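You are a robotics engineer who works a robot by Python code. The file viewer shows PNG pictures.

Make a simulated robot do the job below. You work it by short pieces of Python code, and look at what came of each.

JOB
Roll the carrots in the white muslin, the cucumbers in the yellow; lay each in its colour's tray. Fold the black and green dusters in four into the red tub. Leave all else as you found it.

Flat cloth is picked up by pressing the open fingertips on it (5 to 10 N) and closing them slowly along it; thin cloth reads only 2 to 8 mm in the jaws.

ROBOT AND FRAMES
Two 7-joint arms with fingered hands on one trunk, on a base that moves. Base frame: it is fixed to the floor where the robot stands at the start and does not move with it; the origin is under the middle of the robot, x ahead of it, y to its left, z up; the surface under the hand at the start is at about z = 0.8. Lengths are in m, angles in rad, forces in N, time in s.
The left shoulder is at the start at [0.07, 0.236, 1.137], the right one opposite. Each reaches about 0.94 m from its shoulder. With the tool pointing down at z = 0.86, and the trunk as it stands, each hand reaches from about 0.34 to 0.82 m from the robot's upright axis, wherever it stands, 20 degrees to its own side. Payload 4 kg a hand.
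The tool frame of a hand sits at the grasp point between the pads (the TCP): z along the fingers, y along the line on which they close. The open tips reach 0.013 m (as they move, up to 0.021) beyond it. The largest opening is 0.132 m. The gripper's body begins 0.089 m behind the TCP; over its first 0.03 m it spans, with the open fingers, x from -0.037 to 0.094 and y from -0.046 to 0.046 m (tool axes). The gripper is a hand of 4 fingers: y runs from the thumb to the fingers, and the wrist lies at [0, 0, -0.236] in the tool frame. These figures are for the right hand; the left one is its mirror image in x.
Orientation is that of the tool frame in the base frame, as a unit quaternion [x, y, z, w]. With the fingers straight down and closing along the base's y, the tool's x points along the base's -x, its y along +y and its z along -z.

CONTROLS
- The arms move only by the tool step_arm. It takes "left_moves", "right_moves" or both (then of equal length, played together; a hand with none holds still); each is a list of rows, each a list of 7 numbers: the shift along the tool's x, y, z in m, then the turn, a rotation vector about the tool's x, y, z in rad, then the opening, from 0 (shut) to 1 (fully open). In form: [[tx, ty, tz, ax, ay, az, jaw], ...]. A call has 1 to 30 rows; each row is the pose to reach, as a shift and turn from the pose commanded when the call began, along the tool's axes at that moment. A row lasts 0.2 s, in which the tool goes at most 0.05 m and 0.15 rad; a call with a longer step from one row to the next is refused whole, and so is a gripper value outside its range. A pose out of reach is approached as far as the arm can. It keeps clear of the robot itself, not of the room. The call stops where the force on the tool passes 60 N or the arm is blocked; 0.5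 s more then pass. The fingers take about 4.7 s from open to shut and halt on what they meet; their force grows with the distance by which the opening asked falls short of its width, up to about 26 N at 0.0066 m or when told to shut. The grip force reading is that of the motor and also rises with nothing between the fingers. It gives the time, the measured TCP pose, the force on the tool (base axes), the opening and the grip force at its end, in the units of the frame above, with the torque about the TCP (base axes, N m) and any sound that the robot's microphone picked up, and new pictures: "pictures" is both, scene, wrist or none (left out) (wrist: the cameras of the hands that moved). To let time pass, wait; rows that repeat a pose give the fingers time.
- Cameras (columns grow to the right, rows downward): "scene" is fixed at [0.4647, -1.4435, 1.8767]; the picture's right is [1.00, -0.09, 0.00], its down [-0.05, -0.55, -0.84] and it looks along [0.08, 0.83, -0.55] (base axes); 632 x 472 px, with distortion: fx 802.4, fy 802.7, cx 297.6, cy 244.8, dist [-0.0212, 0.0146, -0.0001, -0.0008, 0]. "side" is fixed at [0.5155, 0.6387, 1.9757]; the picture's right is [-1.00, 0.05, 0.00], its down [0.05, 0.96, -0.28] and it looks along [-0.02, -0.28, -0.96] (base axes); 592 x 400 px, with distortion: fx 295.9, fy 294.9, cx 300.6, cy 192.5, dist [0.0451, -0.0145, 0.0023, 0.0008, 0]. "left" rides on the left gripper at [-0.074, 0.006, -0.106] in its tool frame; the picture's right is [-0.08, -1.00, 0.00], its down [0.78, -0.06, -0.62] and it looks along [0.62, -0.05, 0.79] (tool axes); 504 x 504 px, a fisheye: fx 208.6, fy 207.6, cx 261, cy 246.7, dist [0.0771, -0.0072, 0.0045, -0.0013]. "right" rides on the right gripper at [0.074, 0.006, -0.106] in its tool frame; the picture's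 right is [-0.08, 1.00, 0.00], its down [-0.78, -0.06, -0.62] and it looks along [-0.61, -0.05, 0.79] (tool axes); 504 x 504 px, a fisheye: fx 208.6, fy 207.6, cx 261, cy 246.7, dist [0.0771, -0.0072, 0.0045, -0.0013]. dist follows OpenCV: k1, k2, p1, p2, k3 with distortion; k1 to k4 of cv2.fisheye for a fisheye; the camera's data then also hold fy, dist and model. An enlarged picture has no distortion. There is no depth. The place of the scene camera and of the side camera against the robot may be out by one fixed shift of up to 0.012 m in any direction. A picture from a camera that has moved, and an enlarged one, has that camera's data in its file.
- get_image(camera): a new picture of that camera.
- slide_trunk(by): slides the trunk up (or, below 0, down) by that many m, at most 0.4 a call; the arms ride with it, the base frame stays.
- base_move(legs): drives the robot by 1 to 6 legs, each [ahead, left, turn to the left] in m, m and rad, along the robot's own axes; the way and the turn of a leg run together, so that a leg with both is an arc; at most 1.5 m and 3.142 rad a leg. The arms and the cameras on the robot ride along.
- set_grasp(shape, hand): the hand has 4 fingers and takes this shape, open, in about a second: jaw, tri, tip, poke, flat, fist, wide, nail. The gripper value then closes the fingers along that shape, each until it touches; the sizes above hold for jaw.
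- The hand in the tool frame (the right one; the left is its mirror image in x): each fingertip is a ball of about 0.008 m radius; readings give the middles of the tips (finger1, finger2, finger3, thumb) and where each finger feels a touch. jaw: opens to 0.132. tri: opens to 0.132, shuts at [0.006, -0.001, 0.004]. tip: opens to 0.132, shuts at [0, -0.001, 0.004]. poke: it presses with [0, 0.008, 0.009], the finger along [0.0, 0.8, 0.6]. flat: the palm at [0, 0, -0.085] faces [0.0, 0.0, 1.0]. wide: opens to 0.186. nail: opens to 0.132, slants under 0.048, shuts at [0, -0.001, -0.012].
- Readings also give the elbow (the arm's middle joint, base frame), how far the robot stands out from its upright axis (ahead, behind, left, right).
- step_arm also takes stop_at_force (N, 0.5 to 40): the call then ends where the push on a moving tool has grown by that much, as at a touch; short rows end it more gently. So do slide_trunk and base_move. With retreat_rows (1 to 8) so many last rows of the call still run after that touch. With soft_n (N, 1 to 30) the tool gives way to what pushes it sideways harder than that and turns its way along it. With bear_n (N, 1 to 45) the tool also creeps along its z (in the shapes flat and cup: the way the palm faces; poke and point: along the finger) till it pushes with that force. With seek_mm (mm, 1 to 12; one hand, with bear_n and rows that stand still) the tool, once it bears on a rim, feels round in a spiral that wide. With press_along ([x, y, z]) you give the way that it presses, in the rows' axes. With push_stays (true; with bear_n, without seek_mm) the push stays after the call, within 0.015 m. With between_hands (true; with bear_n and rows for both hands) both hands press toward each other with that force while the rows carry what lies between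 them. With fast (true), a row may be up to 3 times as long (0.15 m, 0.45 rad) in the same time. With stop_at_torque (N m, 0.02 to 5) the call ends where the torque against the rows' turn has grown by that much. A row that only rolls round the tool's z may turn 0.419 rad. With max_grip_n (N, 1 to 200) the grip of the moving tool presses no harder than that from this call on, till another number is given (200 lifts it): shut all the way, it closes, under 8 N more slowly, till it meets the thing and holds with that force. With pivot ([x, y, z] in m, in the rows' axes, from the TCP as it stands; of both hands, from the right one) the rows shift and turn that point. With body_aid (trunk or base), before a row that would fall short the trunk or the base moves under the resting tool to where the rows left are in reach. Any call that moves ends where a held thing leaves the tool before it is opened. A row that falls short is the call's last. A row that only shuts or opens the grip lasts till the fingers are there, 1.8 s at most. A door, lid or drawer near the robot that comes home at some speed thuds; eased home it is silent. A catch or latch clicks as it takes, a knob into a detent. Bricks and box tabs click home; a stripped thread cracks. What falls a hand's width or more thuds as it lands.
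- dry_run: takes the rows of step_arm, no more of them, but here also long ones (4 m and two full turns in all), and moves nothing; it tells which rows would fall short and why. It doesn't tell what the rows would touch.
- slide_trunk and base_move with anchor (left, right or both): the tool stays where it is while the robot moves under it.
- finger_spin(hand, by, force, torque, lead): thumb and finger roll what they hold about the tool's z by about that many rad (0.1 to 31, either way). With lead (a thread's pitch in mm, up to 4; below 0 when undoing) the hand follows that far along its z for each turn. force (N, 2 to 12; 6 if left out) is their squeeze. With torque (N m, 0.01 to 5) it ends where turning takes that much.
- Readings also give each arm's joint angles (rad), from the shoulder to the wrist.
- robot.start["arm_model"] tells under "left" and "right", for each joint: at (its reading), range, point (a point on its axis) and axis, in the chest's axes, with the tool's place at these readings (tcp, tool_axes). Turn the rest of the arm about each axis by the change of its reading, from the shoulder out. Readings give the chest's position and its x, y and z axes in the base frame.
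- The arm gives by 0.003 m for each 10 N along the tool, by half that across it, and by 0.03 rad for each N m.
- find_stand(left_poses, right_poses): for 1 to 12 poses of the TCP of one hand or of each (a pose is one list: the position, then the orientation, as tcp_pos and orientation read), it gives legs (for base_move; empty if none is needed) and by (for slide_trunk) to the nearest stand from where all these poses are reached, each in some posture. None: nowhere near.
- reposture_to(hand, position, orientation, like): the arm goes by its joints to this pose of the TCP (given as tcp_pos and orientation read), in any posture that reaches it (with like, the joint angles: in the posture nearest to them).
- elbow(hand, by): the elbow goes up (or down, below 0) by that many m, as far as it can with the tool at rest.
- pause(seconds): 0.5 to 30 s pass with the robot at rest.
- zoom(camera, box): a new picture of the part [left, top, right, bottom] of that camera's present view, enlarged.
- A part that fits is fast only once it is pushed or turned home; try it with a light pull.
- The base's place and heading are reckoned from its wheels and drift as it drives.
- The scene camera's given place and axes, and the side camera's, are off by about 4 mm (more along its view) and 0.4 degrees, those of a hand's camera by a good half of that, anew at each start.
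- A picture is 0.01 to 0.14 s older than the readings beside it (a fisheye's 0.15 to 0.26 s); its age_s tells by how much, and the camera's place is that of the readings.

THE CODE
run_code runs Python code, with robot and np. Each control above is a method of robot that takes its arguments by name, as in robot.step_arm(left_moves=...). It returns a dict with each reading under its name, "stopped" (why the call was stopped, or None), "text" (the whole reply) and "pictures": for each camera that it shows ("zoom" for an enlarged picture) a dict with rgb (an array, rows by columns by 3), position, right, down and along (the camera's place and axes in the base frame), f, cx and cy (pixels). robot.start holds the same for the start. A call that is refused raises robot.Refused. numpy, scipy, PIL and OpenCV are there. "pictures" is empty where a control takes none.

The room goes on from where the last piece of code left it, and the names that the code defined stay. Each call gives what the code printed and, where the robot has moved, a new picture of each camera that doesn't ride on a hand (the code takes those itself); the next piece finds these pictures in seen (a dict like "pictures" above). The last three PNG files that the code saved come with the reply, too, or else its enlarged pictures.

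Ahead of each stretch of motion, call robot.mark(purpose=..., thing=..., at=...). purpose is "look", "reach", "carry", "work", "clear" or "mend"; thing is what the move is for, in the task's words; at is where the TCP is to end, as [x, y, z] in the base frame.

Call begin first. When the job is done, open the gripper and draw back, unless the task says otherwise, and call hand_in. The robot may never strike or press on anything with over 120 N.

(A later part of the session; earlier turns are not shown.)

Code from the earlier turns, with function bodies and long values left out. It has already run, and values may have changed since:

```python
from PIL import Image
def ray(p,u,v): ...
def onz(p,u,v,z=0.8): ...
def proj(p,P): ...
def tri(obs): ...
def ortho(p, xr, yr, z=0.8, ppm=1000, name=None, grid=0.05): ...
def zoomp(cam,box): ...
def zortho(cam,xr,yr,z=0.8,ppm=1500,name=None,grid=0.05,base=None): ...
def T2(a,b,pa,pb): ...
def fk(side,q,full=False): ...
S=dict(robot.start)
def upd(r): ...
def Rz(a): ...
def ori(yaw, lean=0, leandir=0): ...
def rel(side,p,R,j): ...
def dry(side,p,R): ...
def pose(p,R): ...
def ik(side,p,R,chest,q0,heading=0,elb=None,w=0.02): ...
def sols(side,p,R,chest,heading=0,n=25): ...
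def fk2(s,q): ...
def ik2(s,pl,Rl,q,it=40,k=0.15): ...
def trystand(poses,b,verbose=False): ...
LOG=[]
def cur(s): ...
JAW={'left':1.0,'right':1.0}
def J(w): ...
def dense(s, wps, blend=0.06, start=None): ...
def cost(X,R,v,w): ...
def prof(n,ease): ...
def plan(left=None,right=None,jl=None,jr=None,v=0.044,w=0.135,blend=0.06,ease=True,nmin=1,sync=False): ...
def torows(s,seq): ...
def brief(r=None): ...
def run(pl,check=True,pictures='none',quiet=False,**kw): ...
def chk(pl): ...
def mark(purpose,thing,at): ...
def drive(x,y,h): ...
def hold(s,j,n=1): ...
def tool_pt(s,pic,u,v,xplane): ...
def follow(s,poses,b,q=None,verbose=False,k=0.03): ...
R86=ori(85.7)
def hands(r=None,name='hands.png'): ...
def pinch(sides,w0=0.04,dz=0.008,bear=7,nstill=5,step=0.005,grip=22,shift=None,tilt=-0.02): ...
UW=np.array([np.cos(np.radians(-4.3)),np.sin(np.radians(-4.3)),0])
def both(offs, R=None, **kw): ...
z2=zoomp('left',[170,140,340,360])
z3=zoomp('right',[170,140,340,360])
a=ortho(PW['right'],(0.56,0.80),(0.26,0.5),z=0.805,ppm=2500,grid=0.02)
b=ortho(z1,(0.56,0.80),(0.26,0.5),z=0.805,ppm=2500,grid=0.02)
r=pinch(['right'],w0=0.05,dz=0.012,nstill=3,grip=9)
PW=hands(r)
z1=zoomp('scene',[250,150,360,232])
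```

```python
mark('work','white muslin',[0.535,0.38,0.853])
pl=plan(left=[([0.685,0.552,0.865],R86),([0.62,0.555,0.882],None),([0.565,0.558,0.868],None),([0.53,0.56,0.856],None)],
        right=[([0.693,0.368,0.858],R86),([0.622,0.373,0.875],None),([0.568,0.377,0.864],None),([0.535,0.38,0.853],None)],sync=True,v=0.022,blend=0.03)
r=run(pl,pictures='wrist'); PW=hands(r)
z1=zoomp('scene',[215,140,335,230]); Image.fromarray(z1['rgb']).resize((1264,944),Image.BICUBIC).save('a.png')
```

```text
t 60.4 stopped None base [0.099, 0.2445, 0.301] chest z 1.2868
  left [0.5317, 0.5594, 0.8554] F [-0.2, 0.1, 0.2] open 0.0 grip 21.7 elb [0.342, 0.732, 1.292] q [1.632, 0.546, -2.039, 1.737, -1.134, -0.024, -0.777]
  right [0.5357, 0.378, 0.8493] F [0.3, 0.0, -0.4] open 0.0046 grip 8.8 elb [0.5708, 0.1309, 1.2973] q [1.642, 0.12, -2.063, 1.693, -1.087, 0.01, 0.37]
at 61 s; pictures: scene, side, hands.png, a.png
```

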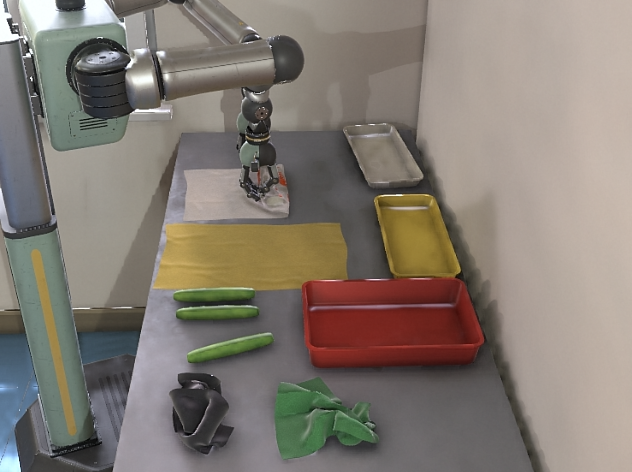

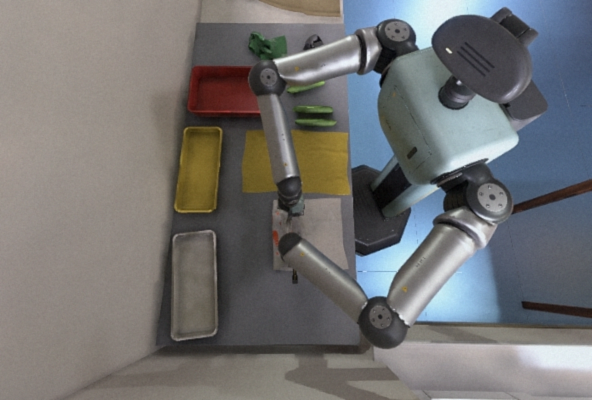

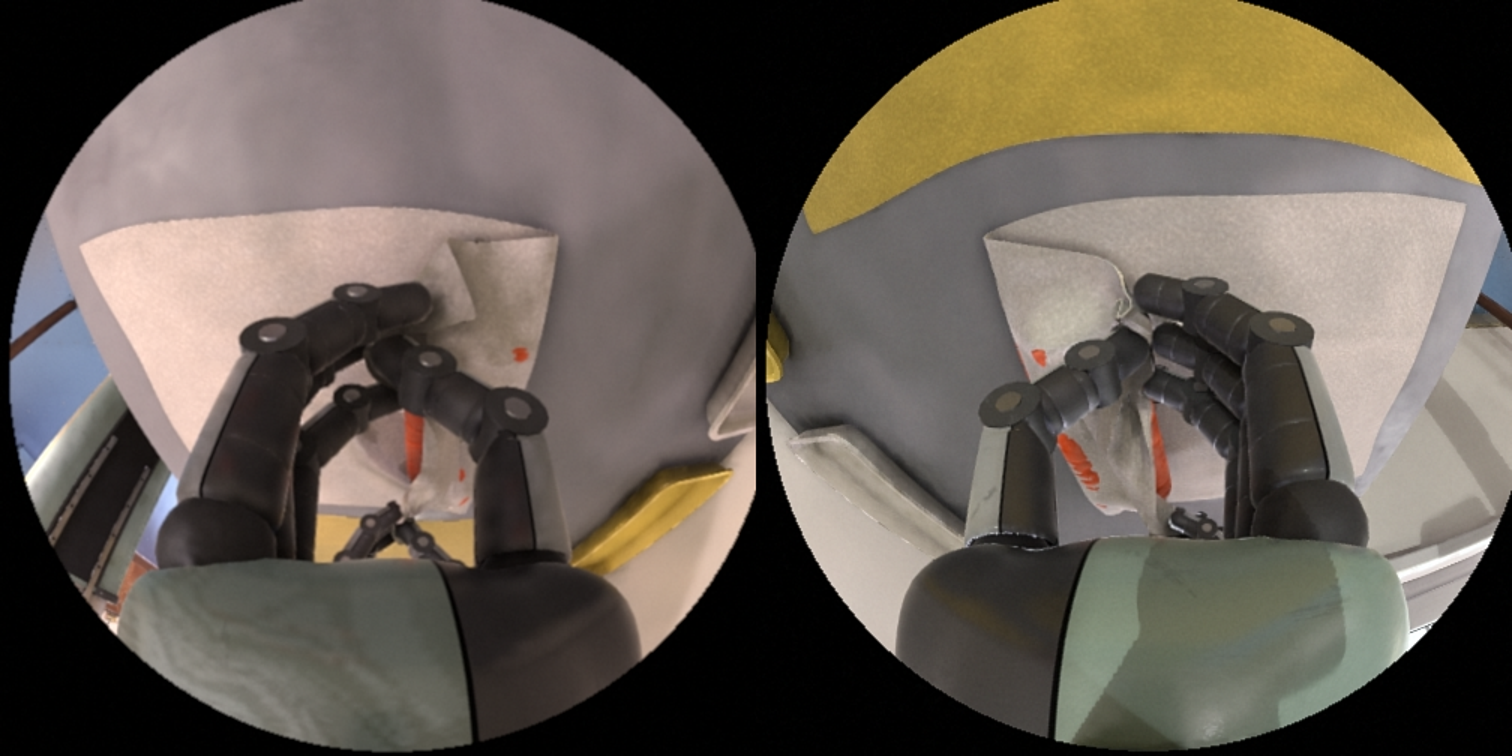

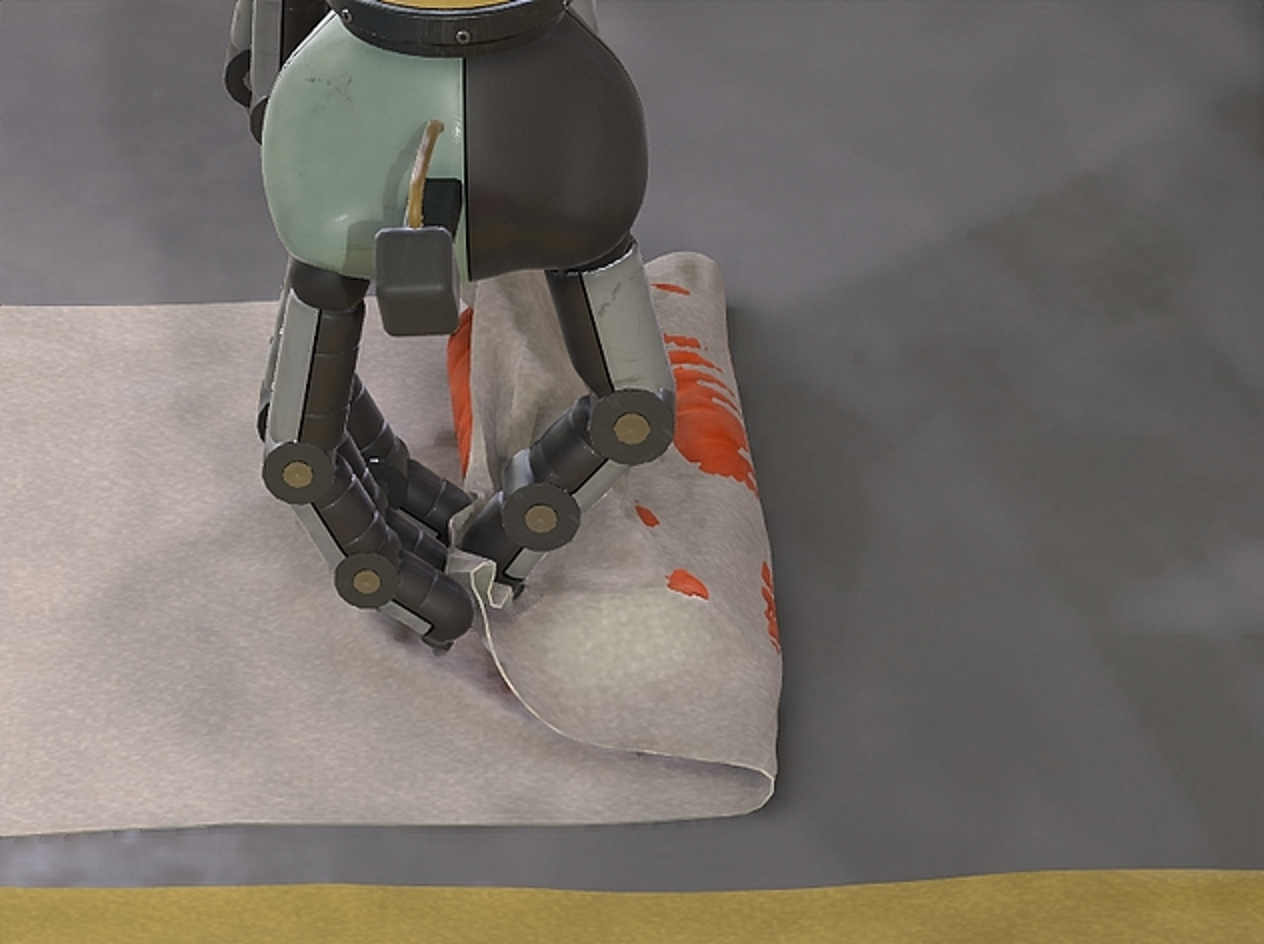

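```python
mark('work','white muslin',[0.512,0.382,0.83])
pl=plan(left=[([0.513,0.561,0.848],R86),([0.506,0.562,0.832],None)],right=[([0.519,0.381,0.843],R86),([0.512,0.382,0.83],None)],sync=True,v=0.012,ease=False)
for s in pl:
    p,R,_=pl[s][-1]
    pl[s]+=[(p-UW*0.003*k,R,J(0.006*k)) for k in(1,2,3,4)]
r=run(pl,quiet=True)
mark('clear','white muslin',[0.47,0.385,0.875])
r=run(both([(-0.005,0.862),(-0.04,0.875)],R86,jl=J(0.04),jr=J(0.04),v=0.02,blend=0.02),pictures='wrist'); PW=hands(r)
z1=zoomp('scene',[165,140,325,240]); Image.fromarray(z1['rgb']).resize((1264,944),Image.BICUBIC).save('a.png')
a=ortho(PW['left'],(0.28,0.68),(0.28,0.68),z=0.803,ppm=1700,grid=0.02); b=ortho(PW['right'],(0.28,0.68),(0.28,0.68),z=0.803,ppm=1700,grid=0.02)
Image.fromarray(np.hstack([a,b])).save('h_o.png')
```

```text
t 64.1 stopped None base [0.099, 0.2445, 0.301] chest z 1.2839
  left [0.454, 0.5662, 0.8753] F [0.2, 0.0, 0.0] open 0.0404 grip 0.1 elb [0.2971, 0.7702, 1.3049] q [1.696, 0.714, -2.059, 2.047, -1.168, -0.103, -0.66]
  right [0.4607, 0.3858, 0.8749] F [0.1, 0.3, -0.5] open 0.04 grip 0.2 elb [0.5641, 0.1499, 1.3061] q [1.67, 0.065, -1.984, 1.888, -1.154, -0.037, 0.607]
at 64 s; pictures: scene, side, hands.png, a.png, h_o.png
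```

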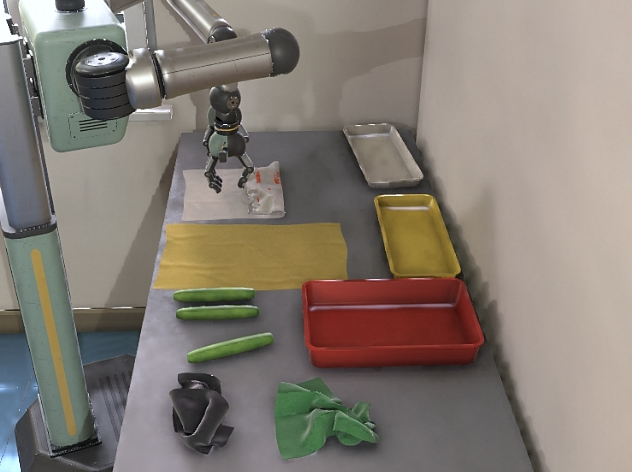

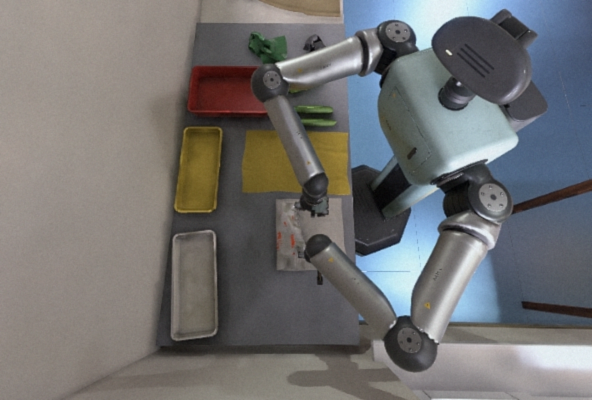

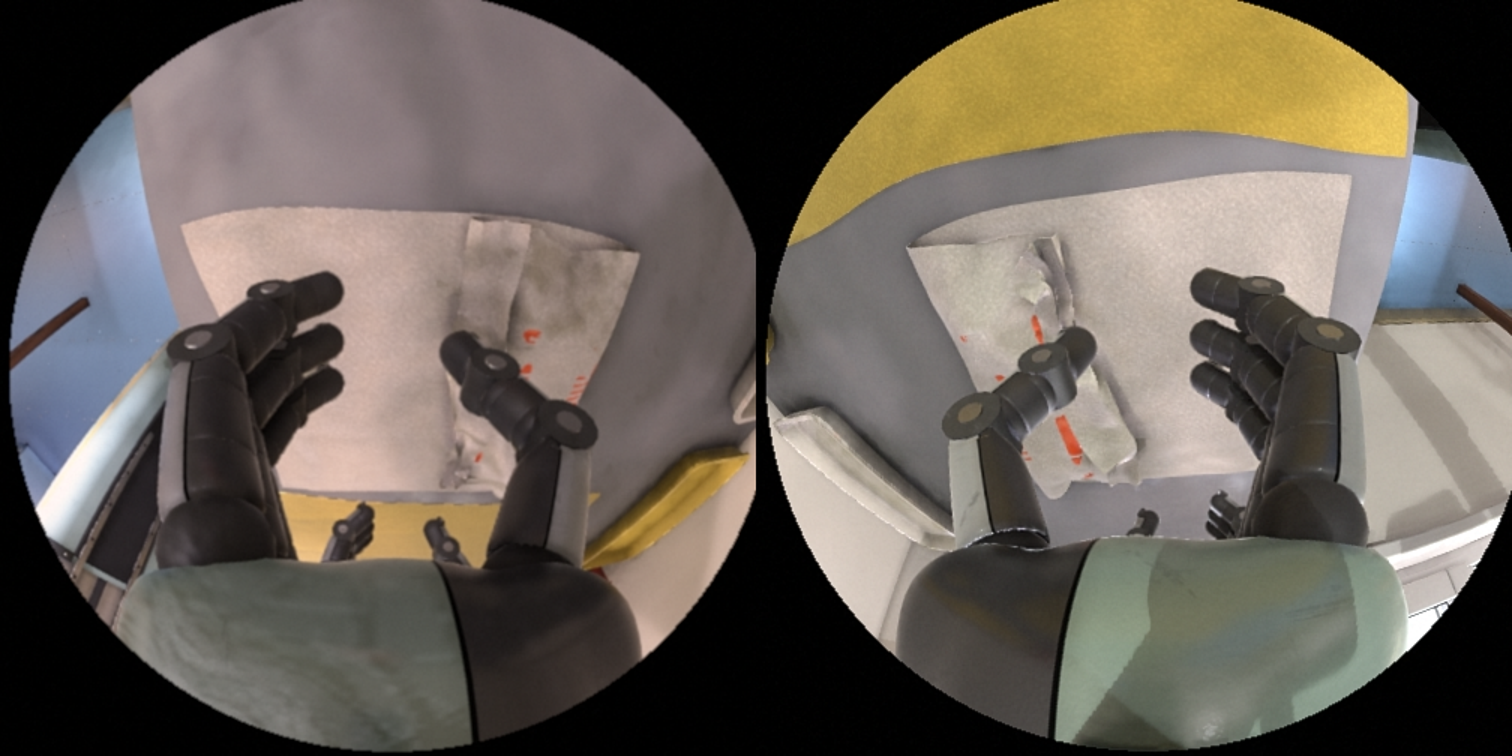

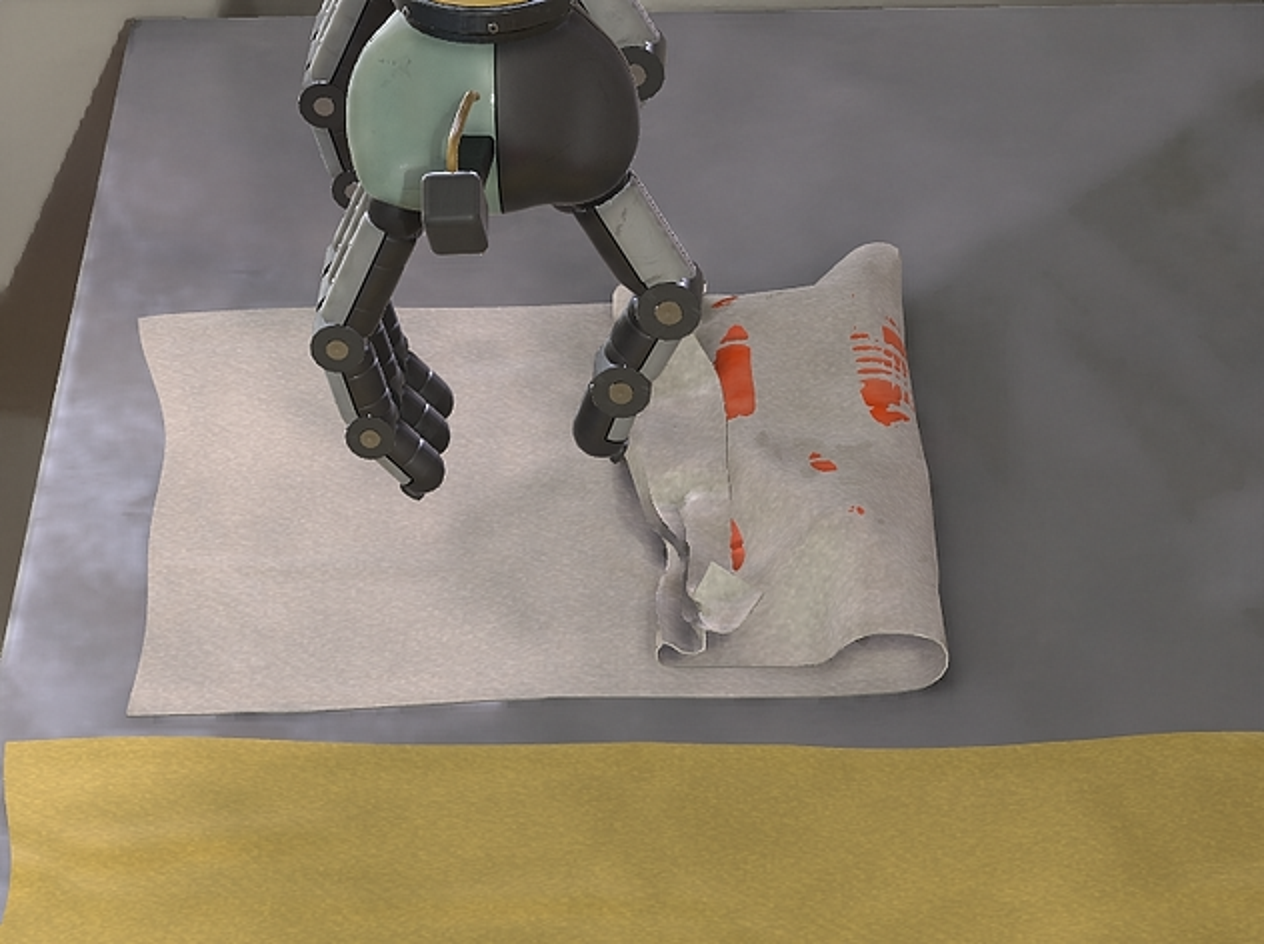

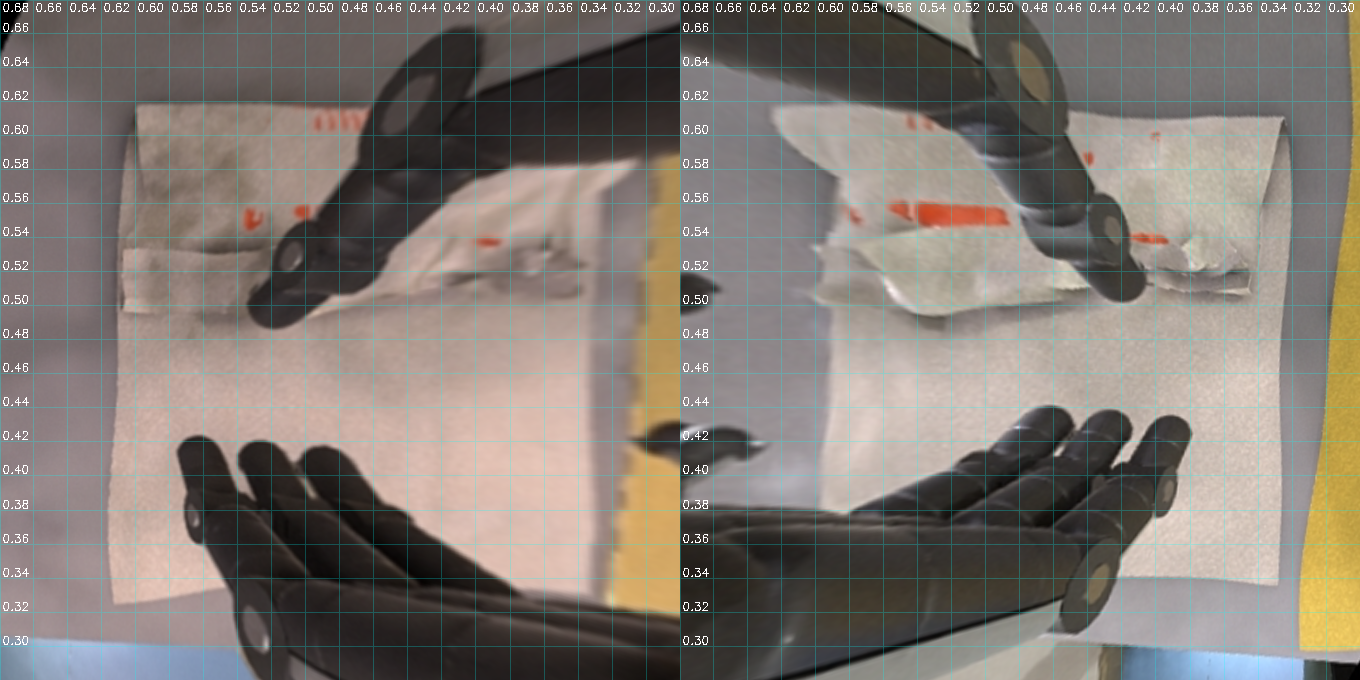

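```python
R88=ori(88)
print(follow('left',[([0.371,0.562,0.83],R88),([0.5,0.555,0.915],R88)],(0.099,0.2445,1.284,17.2),verbose=True,k=0))
mark('reach','white muslin',[0.379,0.39,0.817])
r=run(plan(left=[([0.375,0.563,0.86],R88),([0.371,0.562,0.83],None)],right=[([0.383,0.39,0.86],R88),([0.379,0.39,0.83],None)],jl=J(0.05),jr=J(0.05),v=0.03,blend=0.03),pictures='wrist')
PW=hands(r); print(S['stands out'])
a=ortho(PW['left'],(0.28,0.48),(0.42,0.66),z=0.802,ppm=2500,grid=0.02); b=ortho(PW['right'],(0.28,0.48),(0.28,0.52),z=0.802,ppm=2500,grid=0.02)
Image.fromarray(np.hstack([a,b])).save('h_o.png')
```

```text
left [0.371 0.562 0.83 ] [ 1.542  0.847 -2.093  2.221 -1.132 -0.331 -0.602] 0.0 [0.264 0.794 1.263]
left [0.5   0.555 0.915] [ 1.776  0.629 -2.039  1.942 -1.189  0.036 -0.627] 0.0 [0.323 0.75  1.333]
(np.float64(0.276610031787377), np.float64(0.7944823370613798))
t 66.1 stopped None base [0.099, 0.2444, 0.301] chest z 1.2866
  left [0.3713, 0.5623, 0.8295] F [-0.2, -0.2, 0.3] open 0.0496 grip 0.1 elb [0.2681, 0.7899, 1.2732] q [1.587, 0.813, -2.149, 2.218, -1.1, -0.325, -0.592]
  right [0.3782, 0.3902, 0.83] F [0.0, 0.3, 0.0] open 0.0493 grip 0.2 elb [0.5449, 0.196, 1.2658] q [1.552, -0.079, -2.037, 1.932, -1.133, -0.18, 0.744]
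[0.48, 0.29, 0.55, 0.3]
at 66 s; pictures: scene, side, hands.png, h_o.png
```

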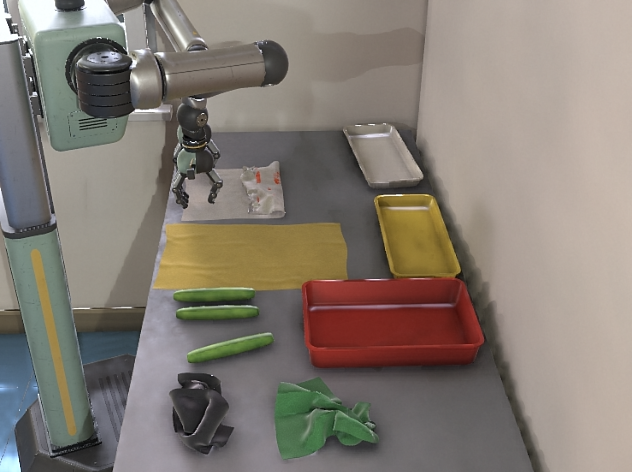

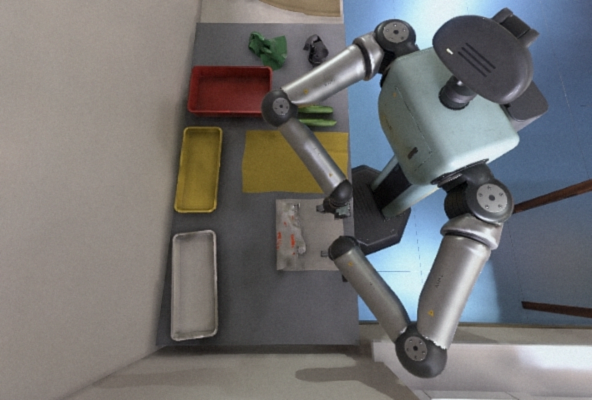

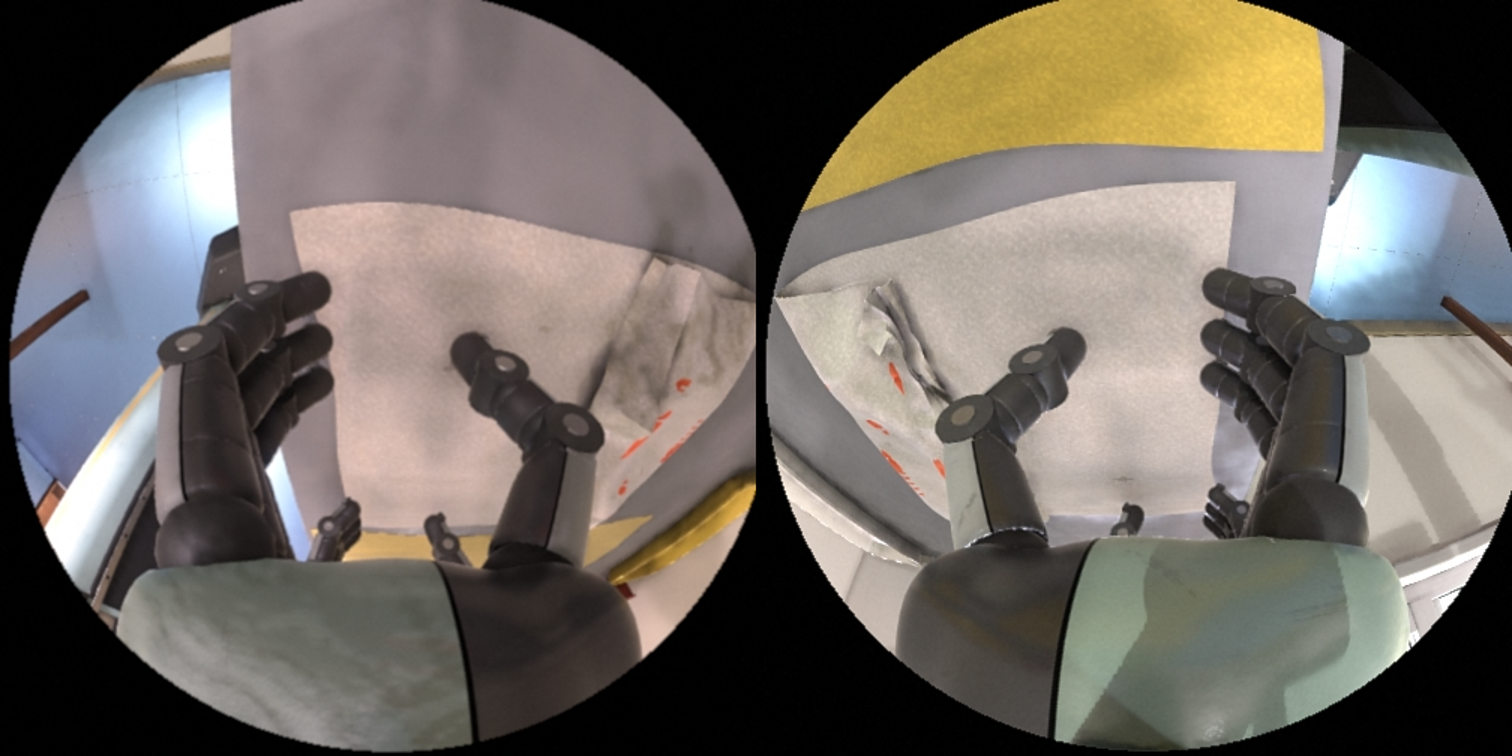

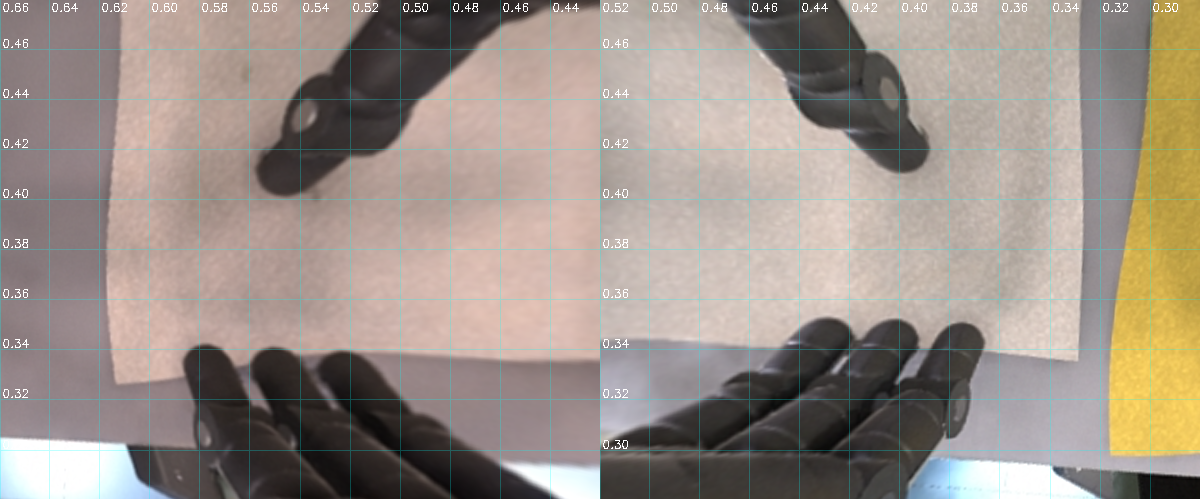

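```python
def pinch(sides,w0=0.05,dz=0.012,bear=7,nstill=4,step=0.005,grip=9,shift=None,off=None,tilt=-0.02):
    args={}
    n=int(np.ceil(w0/step))
    for s in sides:
        d=dz[s] if isinstance(dz,dict) else dz
        sh=(shift or {}).get(s,0.0); ox,oy=(off or {}).get(s,(0,0))
        rows=[[ox,oy,d,tilt,0,0,J(w0)]]*nstill
        rows=rows+[[ox,oy+sh*(k+1)/n,d,tilt,0,0,J(w0*(1-(k+1)/n))] for k in range(n)]+[[ox,oy+sh,d,tilt,0,0,0.0]]
        args[s+'_moves']=[list(map(float,x)) for x in rows]; JAW[s]=0.0
    r=upd(robot.step_arm(bear_n=bear,max_grip_n=grip,pictures='wrist',**args)); LOG.append(r['text']); brief()
    for s in sides: print(s,S[s+'_fingertips'])
    return r
mark('reach','white muslin',[0.397,0.39,0.817])
r=pinch(['left','right'],dz=0.011,shift={'left':-0.016,'right':-0.016},off={'left':(0,-0.006),'right':(0,-0.003)})
PW=hands(r)
z1=zoomp('scene',[165,150,300,240]); Image.fromarray(z1['rgb']).resize((1264,944),Image.BICUBIC).save('a.png')
```

```text
t 69.6 stopped None base [0.099, 0.2445, 0.301] chest z 1.2863
  left [0.3943, 0.5609, 0.8132] F [-1.0, -0.1, 6.8] open 0.0153 grip 9.6 elb [0.284, 0.779, 1.2641] q [1.548, 0.756, -2.131, 2.103, -1.08, -0.281, -0.641]
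  right [0.3956, 0.3896, 0.8132] F [-1.3, 0.1, 7.2] open 0.0127 grip 9.1 elb [0.5501, 0.185, 1.256] q [1.525, -0.045, -2.065, 1.864, -1.093, -0.164, 0.646]
left [[-0.0231, 0.0116, 0.0028], [0.0002, 0.0123, 0.003], [0.0228, 0.0123, 0.0032], [0.0002, -0.0095, 0.0]]
right [[0.0229, 0.0096, 0.0034], [0.0006, 0.0104, 0.0025], [-0.0231, 0.0104, 0.0034], [0.0004, -0.0082, 0.0002]]
at 70 s; pictures: scene, side, hands.png, a.png
```

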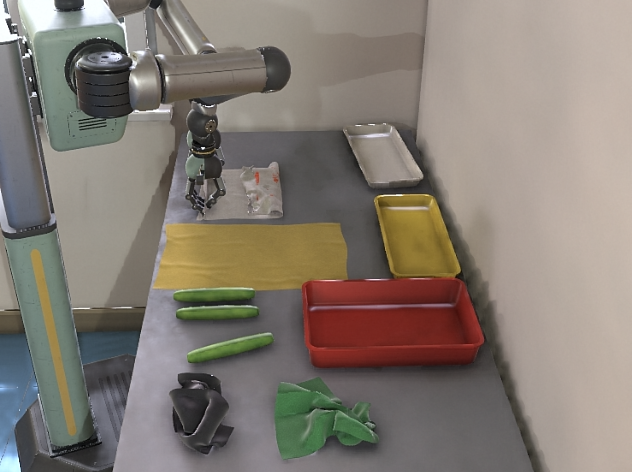

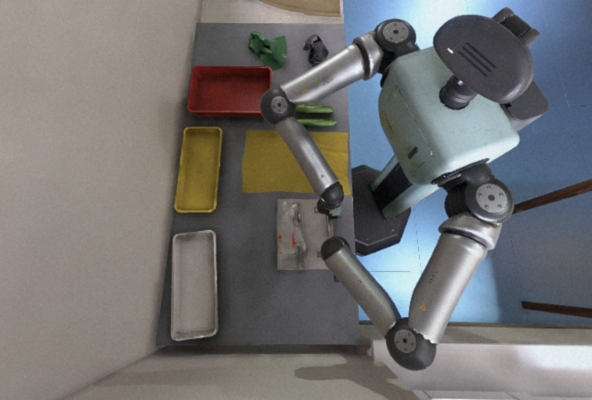

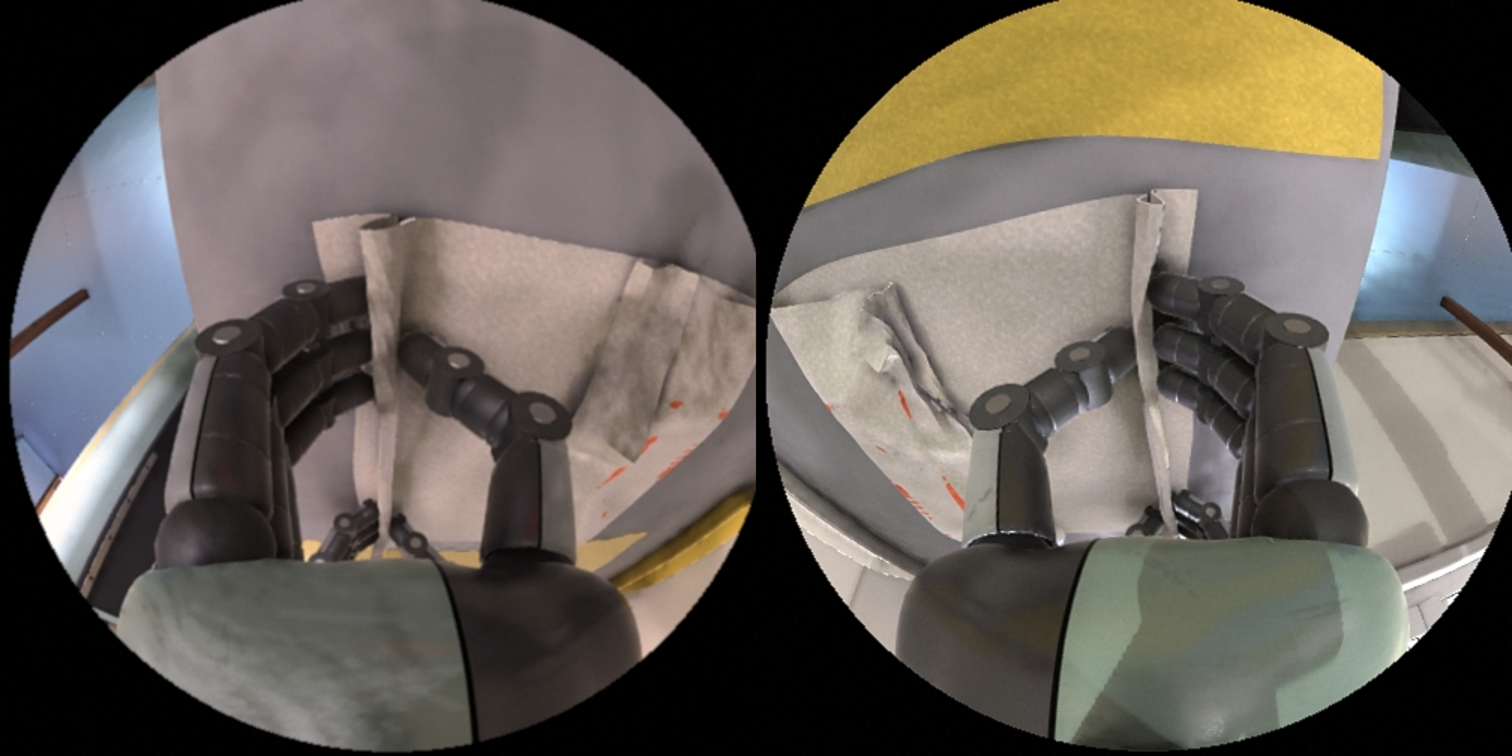

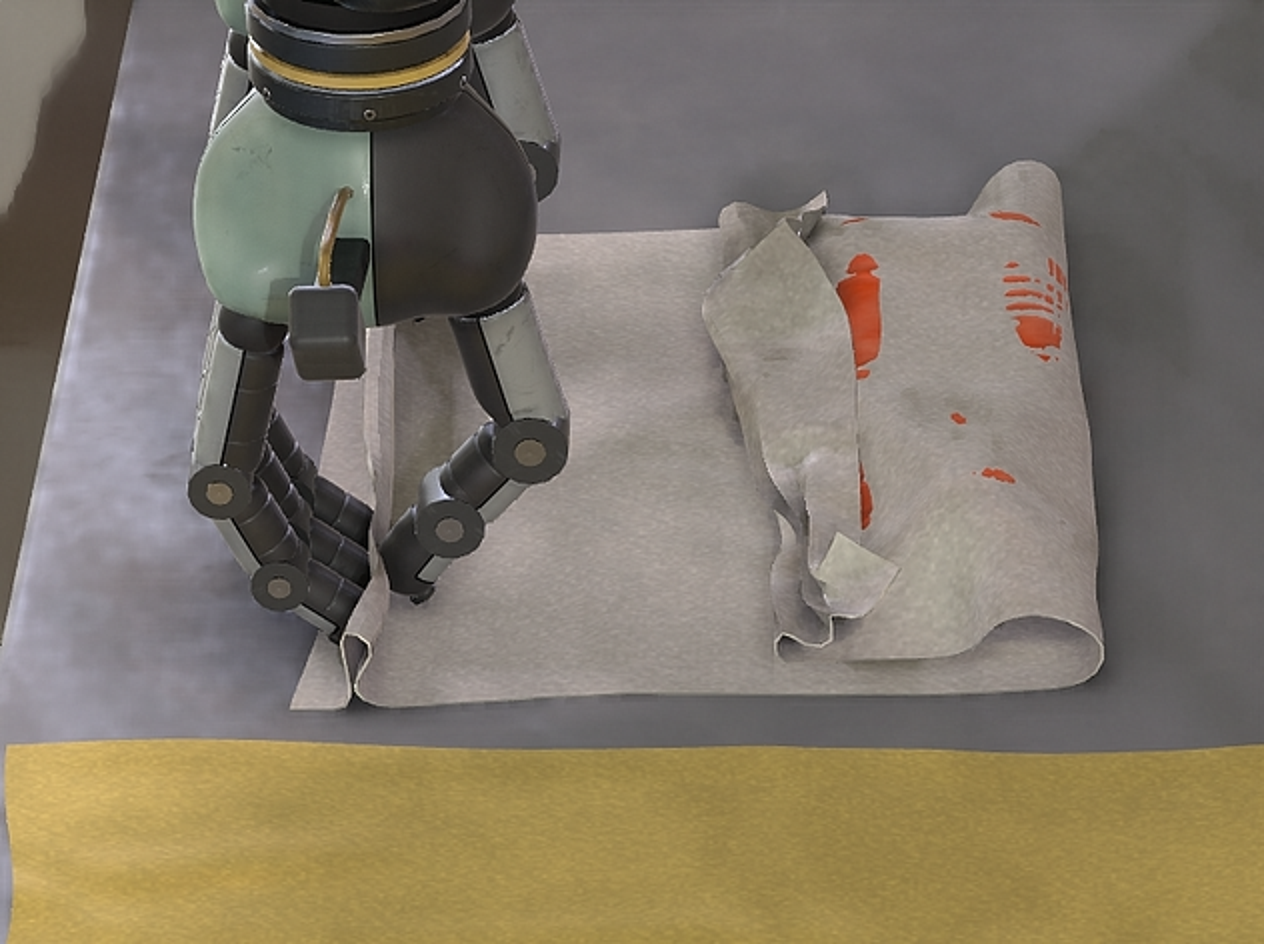

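```python
def arc(pts,R,pre=True,U=None,dy=None,**kw):
    # pts: list of (x, z) for the mean of the two hands; both hands move alike along U
    U=UW if U is None else U
    xm=(cur('left')[0][0]+cur('right')[0][0])/2; w={}
    for s in('left','right'):
        p,_=cur(s); w[s]=[(np.r_[(p+U*(x-xm)/U[0])[:2],z],R) for x,z in pts]
    pl=plan(left=w['left'],right=w['right'],sync=True,**kw)
    if pre:
        for s in pl:
            p,R0=cur(s); pl[s]=[(p+[0,0,0.002],R0,JAW[s]),(p+[0,0,0.004],R0,JAW[s])]+pl[s]
    return pl
U2=np.array([np.cos(np.radians(-2.5)),np.sin(np.radians(-2.5)),0])
mark('work','white muslin',[0.645,0.379,0.855])
pl=arc([(0.41,0.865),(0.49,0.915),(0.59,0.905),(0.645,0.856)],R88,U=U2,v=0.028,blend=0.04)
r=run(pl,pictures='wrist'); PW=hands(r)
z1=zoomp('scene',[215,140,335,230]); Image.fromarray(z1['rgb']).resize((1264,944),Image.BICUBIC).save('a.png')
```

```text
t 73.8 stopped None base [0.099, 0.2444, 0.301] chest z 1.2855
  left [0.6441, 0.5495, 0.8536] F [0.2, -2.0, 0.5] open 0.0011 grip 8.9 elb [0.3989, 0.6549, 1.2791] q [1.592, 0.274, -2.033, 1.213, -1.141, 0.171, -0.935]
  right [0.6474, 0.3784, 0.8552] F [0.0, 2.0, -0.4] open 0.0034 grip 9.5 elb [0.571, 0.1291, 1.2972] q [1.648, 0.124, -2.1, 1.358, -1.07, 0.173, 0.028]
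at 74 s; pictures: scene, side, hands.png, a.png
```

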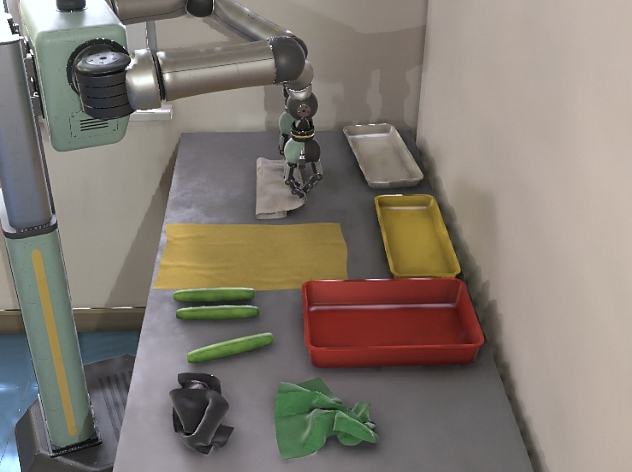

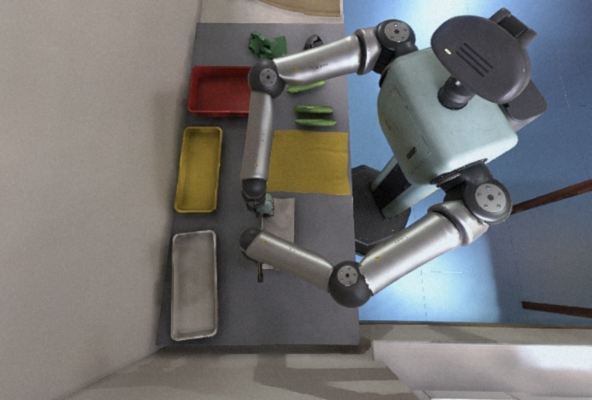

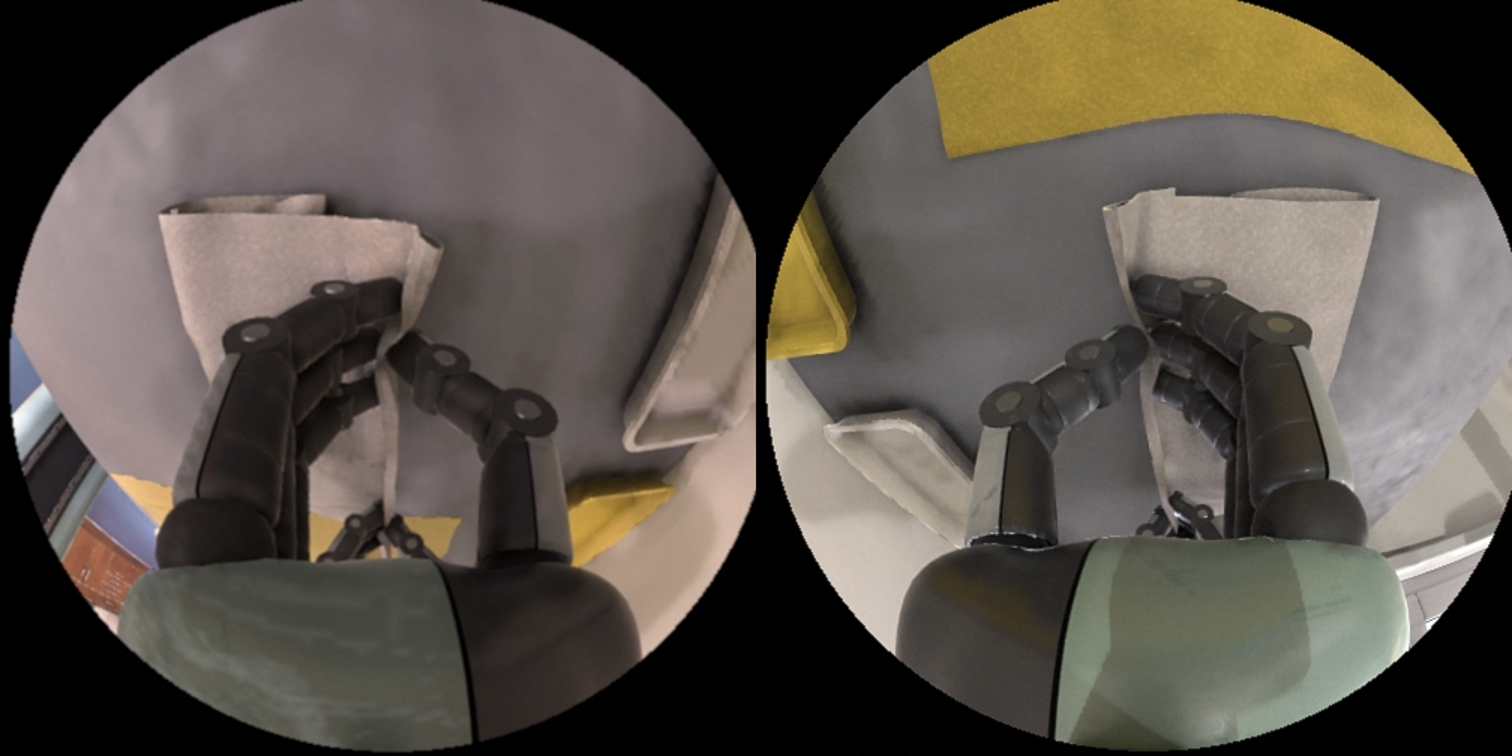

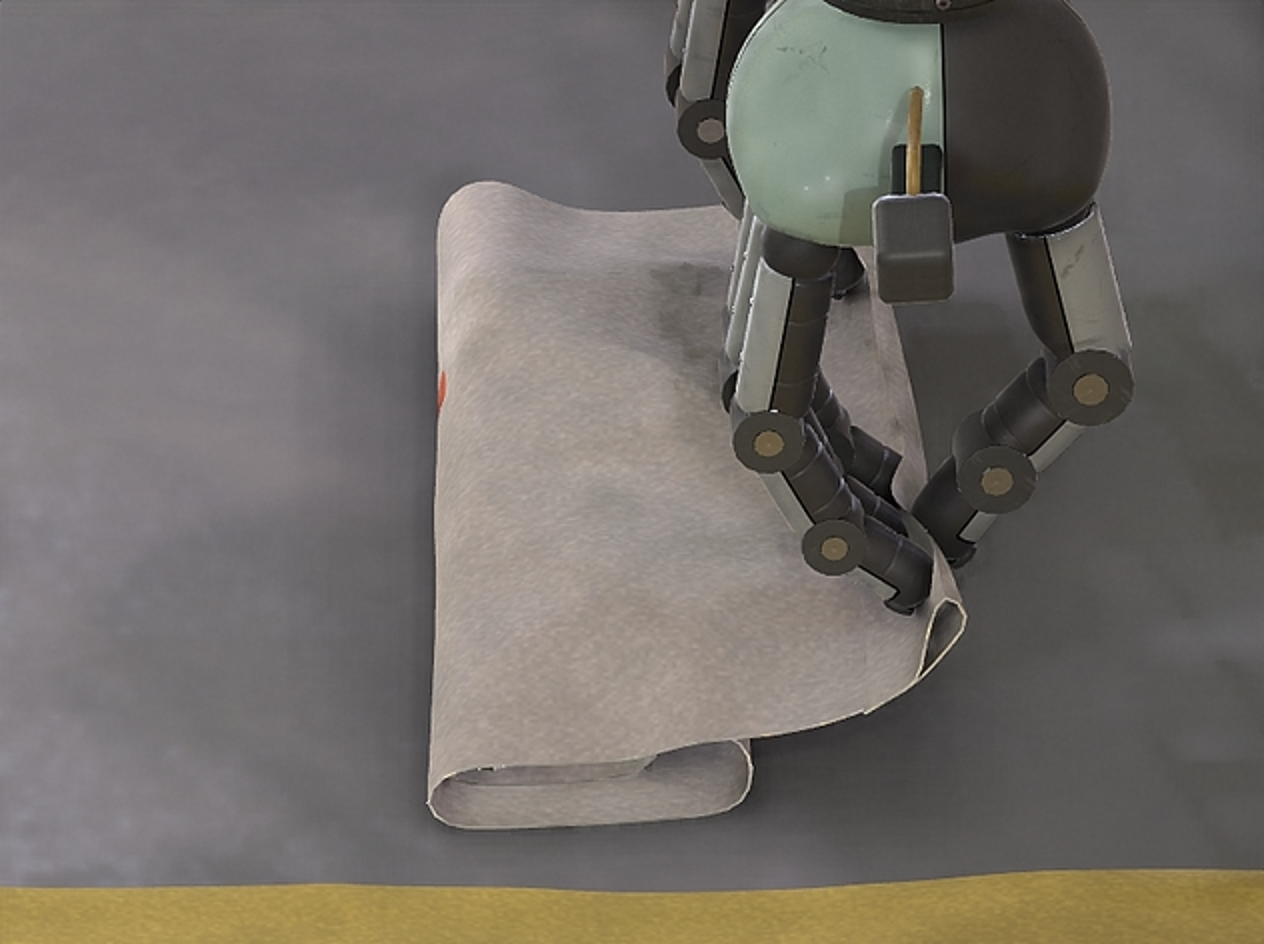

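```python
mark('work','white muslin',[0.70,0.378,0.822])
pL,_=cur('left');pR,_=cur('right')
def seq(p,sg):
    out=[]
    for dx,z,w in [(0.004,0.843,0),(0.007,0.831,0),(0.008,0.823,0),(0.011,0.821,0.006),(0.014,0.82,0.012),(0.018,0.82,0.018),(0.026,0.82,0.024),(0.038,0.82,0.03),(0.05,0.82,0.035),(0.06,0.824,0.04),(0.062,0.845,0.045),(0.055,0.875,0.05),(0.045,0.895,0.056)]:
        q=p+U2*dx+[0,-0.0012*sg,0]; q[2]=z; out.append((q,R88,J(w)))
    return out
r=run({'left':seq(pL,1),'right':seq(pR,-1)},pictures='wrist'); PW=hands(r)
z1=zoomp('scene',[225,140,345,230]); Image.fromarray(z1['rgb']).resize((1264,944),Image.BICUBIC).save('a.png')
a=ortho(PW['left'],(0.48,0.76),(0.28,0.68),z=0.803,ppm=1700,grid=0.02); b=ortho(PW['right'],(0.48,0.76),(0.28,0.68),z=0.803,ppm=1700,grid=0.02)
Image.fromarray(np.hstack([a,b])).save('h_o.png')
```

```text
t 77.6 stopped None base [0.099, 0.2444, 0.301] chest z 1.2867
  left [0.6878, 0.5473, 0.8951] F [-0.1, 0.2, 0.0] open 0.0548 grip 0.1 elb [0.417, 0.6162, 1.2941] q [1.634, 0.148, -2.042, 0.983, -1.21, 0.293, -1.042]
  right [0.6913, 0.3789, 0.8947] F [-0.1, 0.1, -0.4] open 0.0546 grip 0.0 elb [0.5672, 0.1379, 1.3181] q [1.705, 0.096, -2.114, 1.213, -1.114, 0.3, -0.079]
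at 78 s; pictures: scene, side, hands.png, a.png, h_o.png
```

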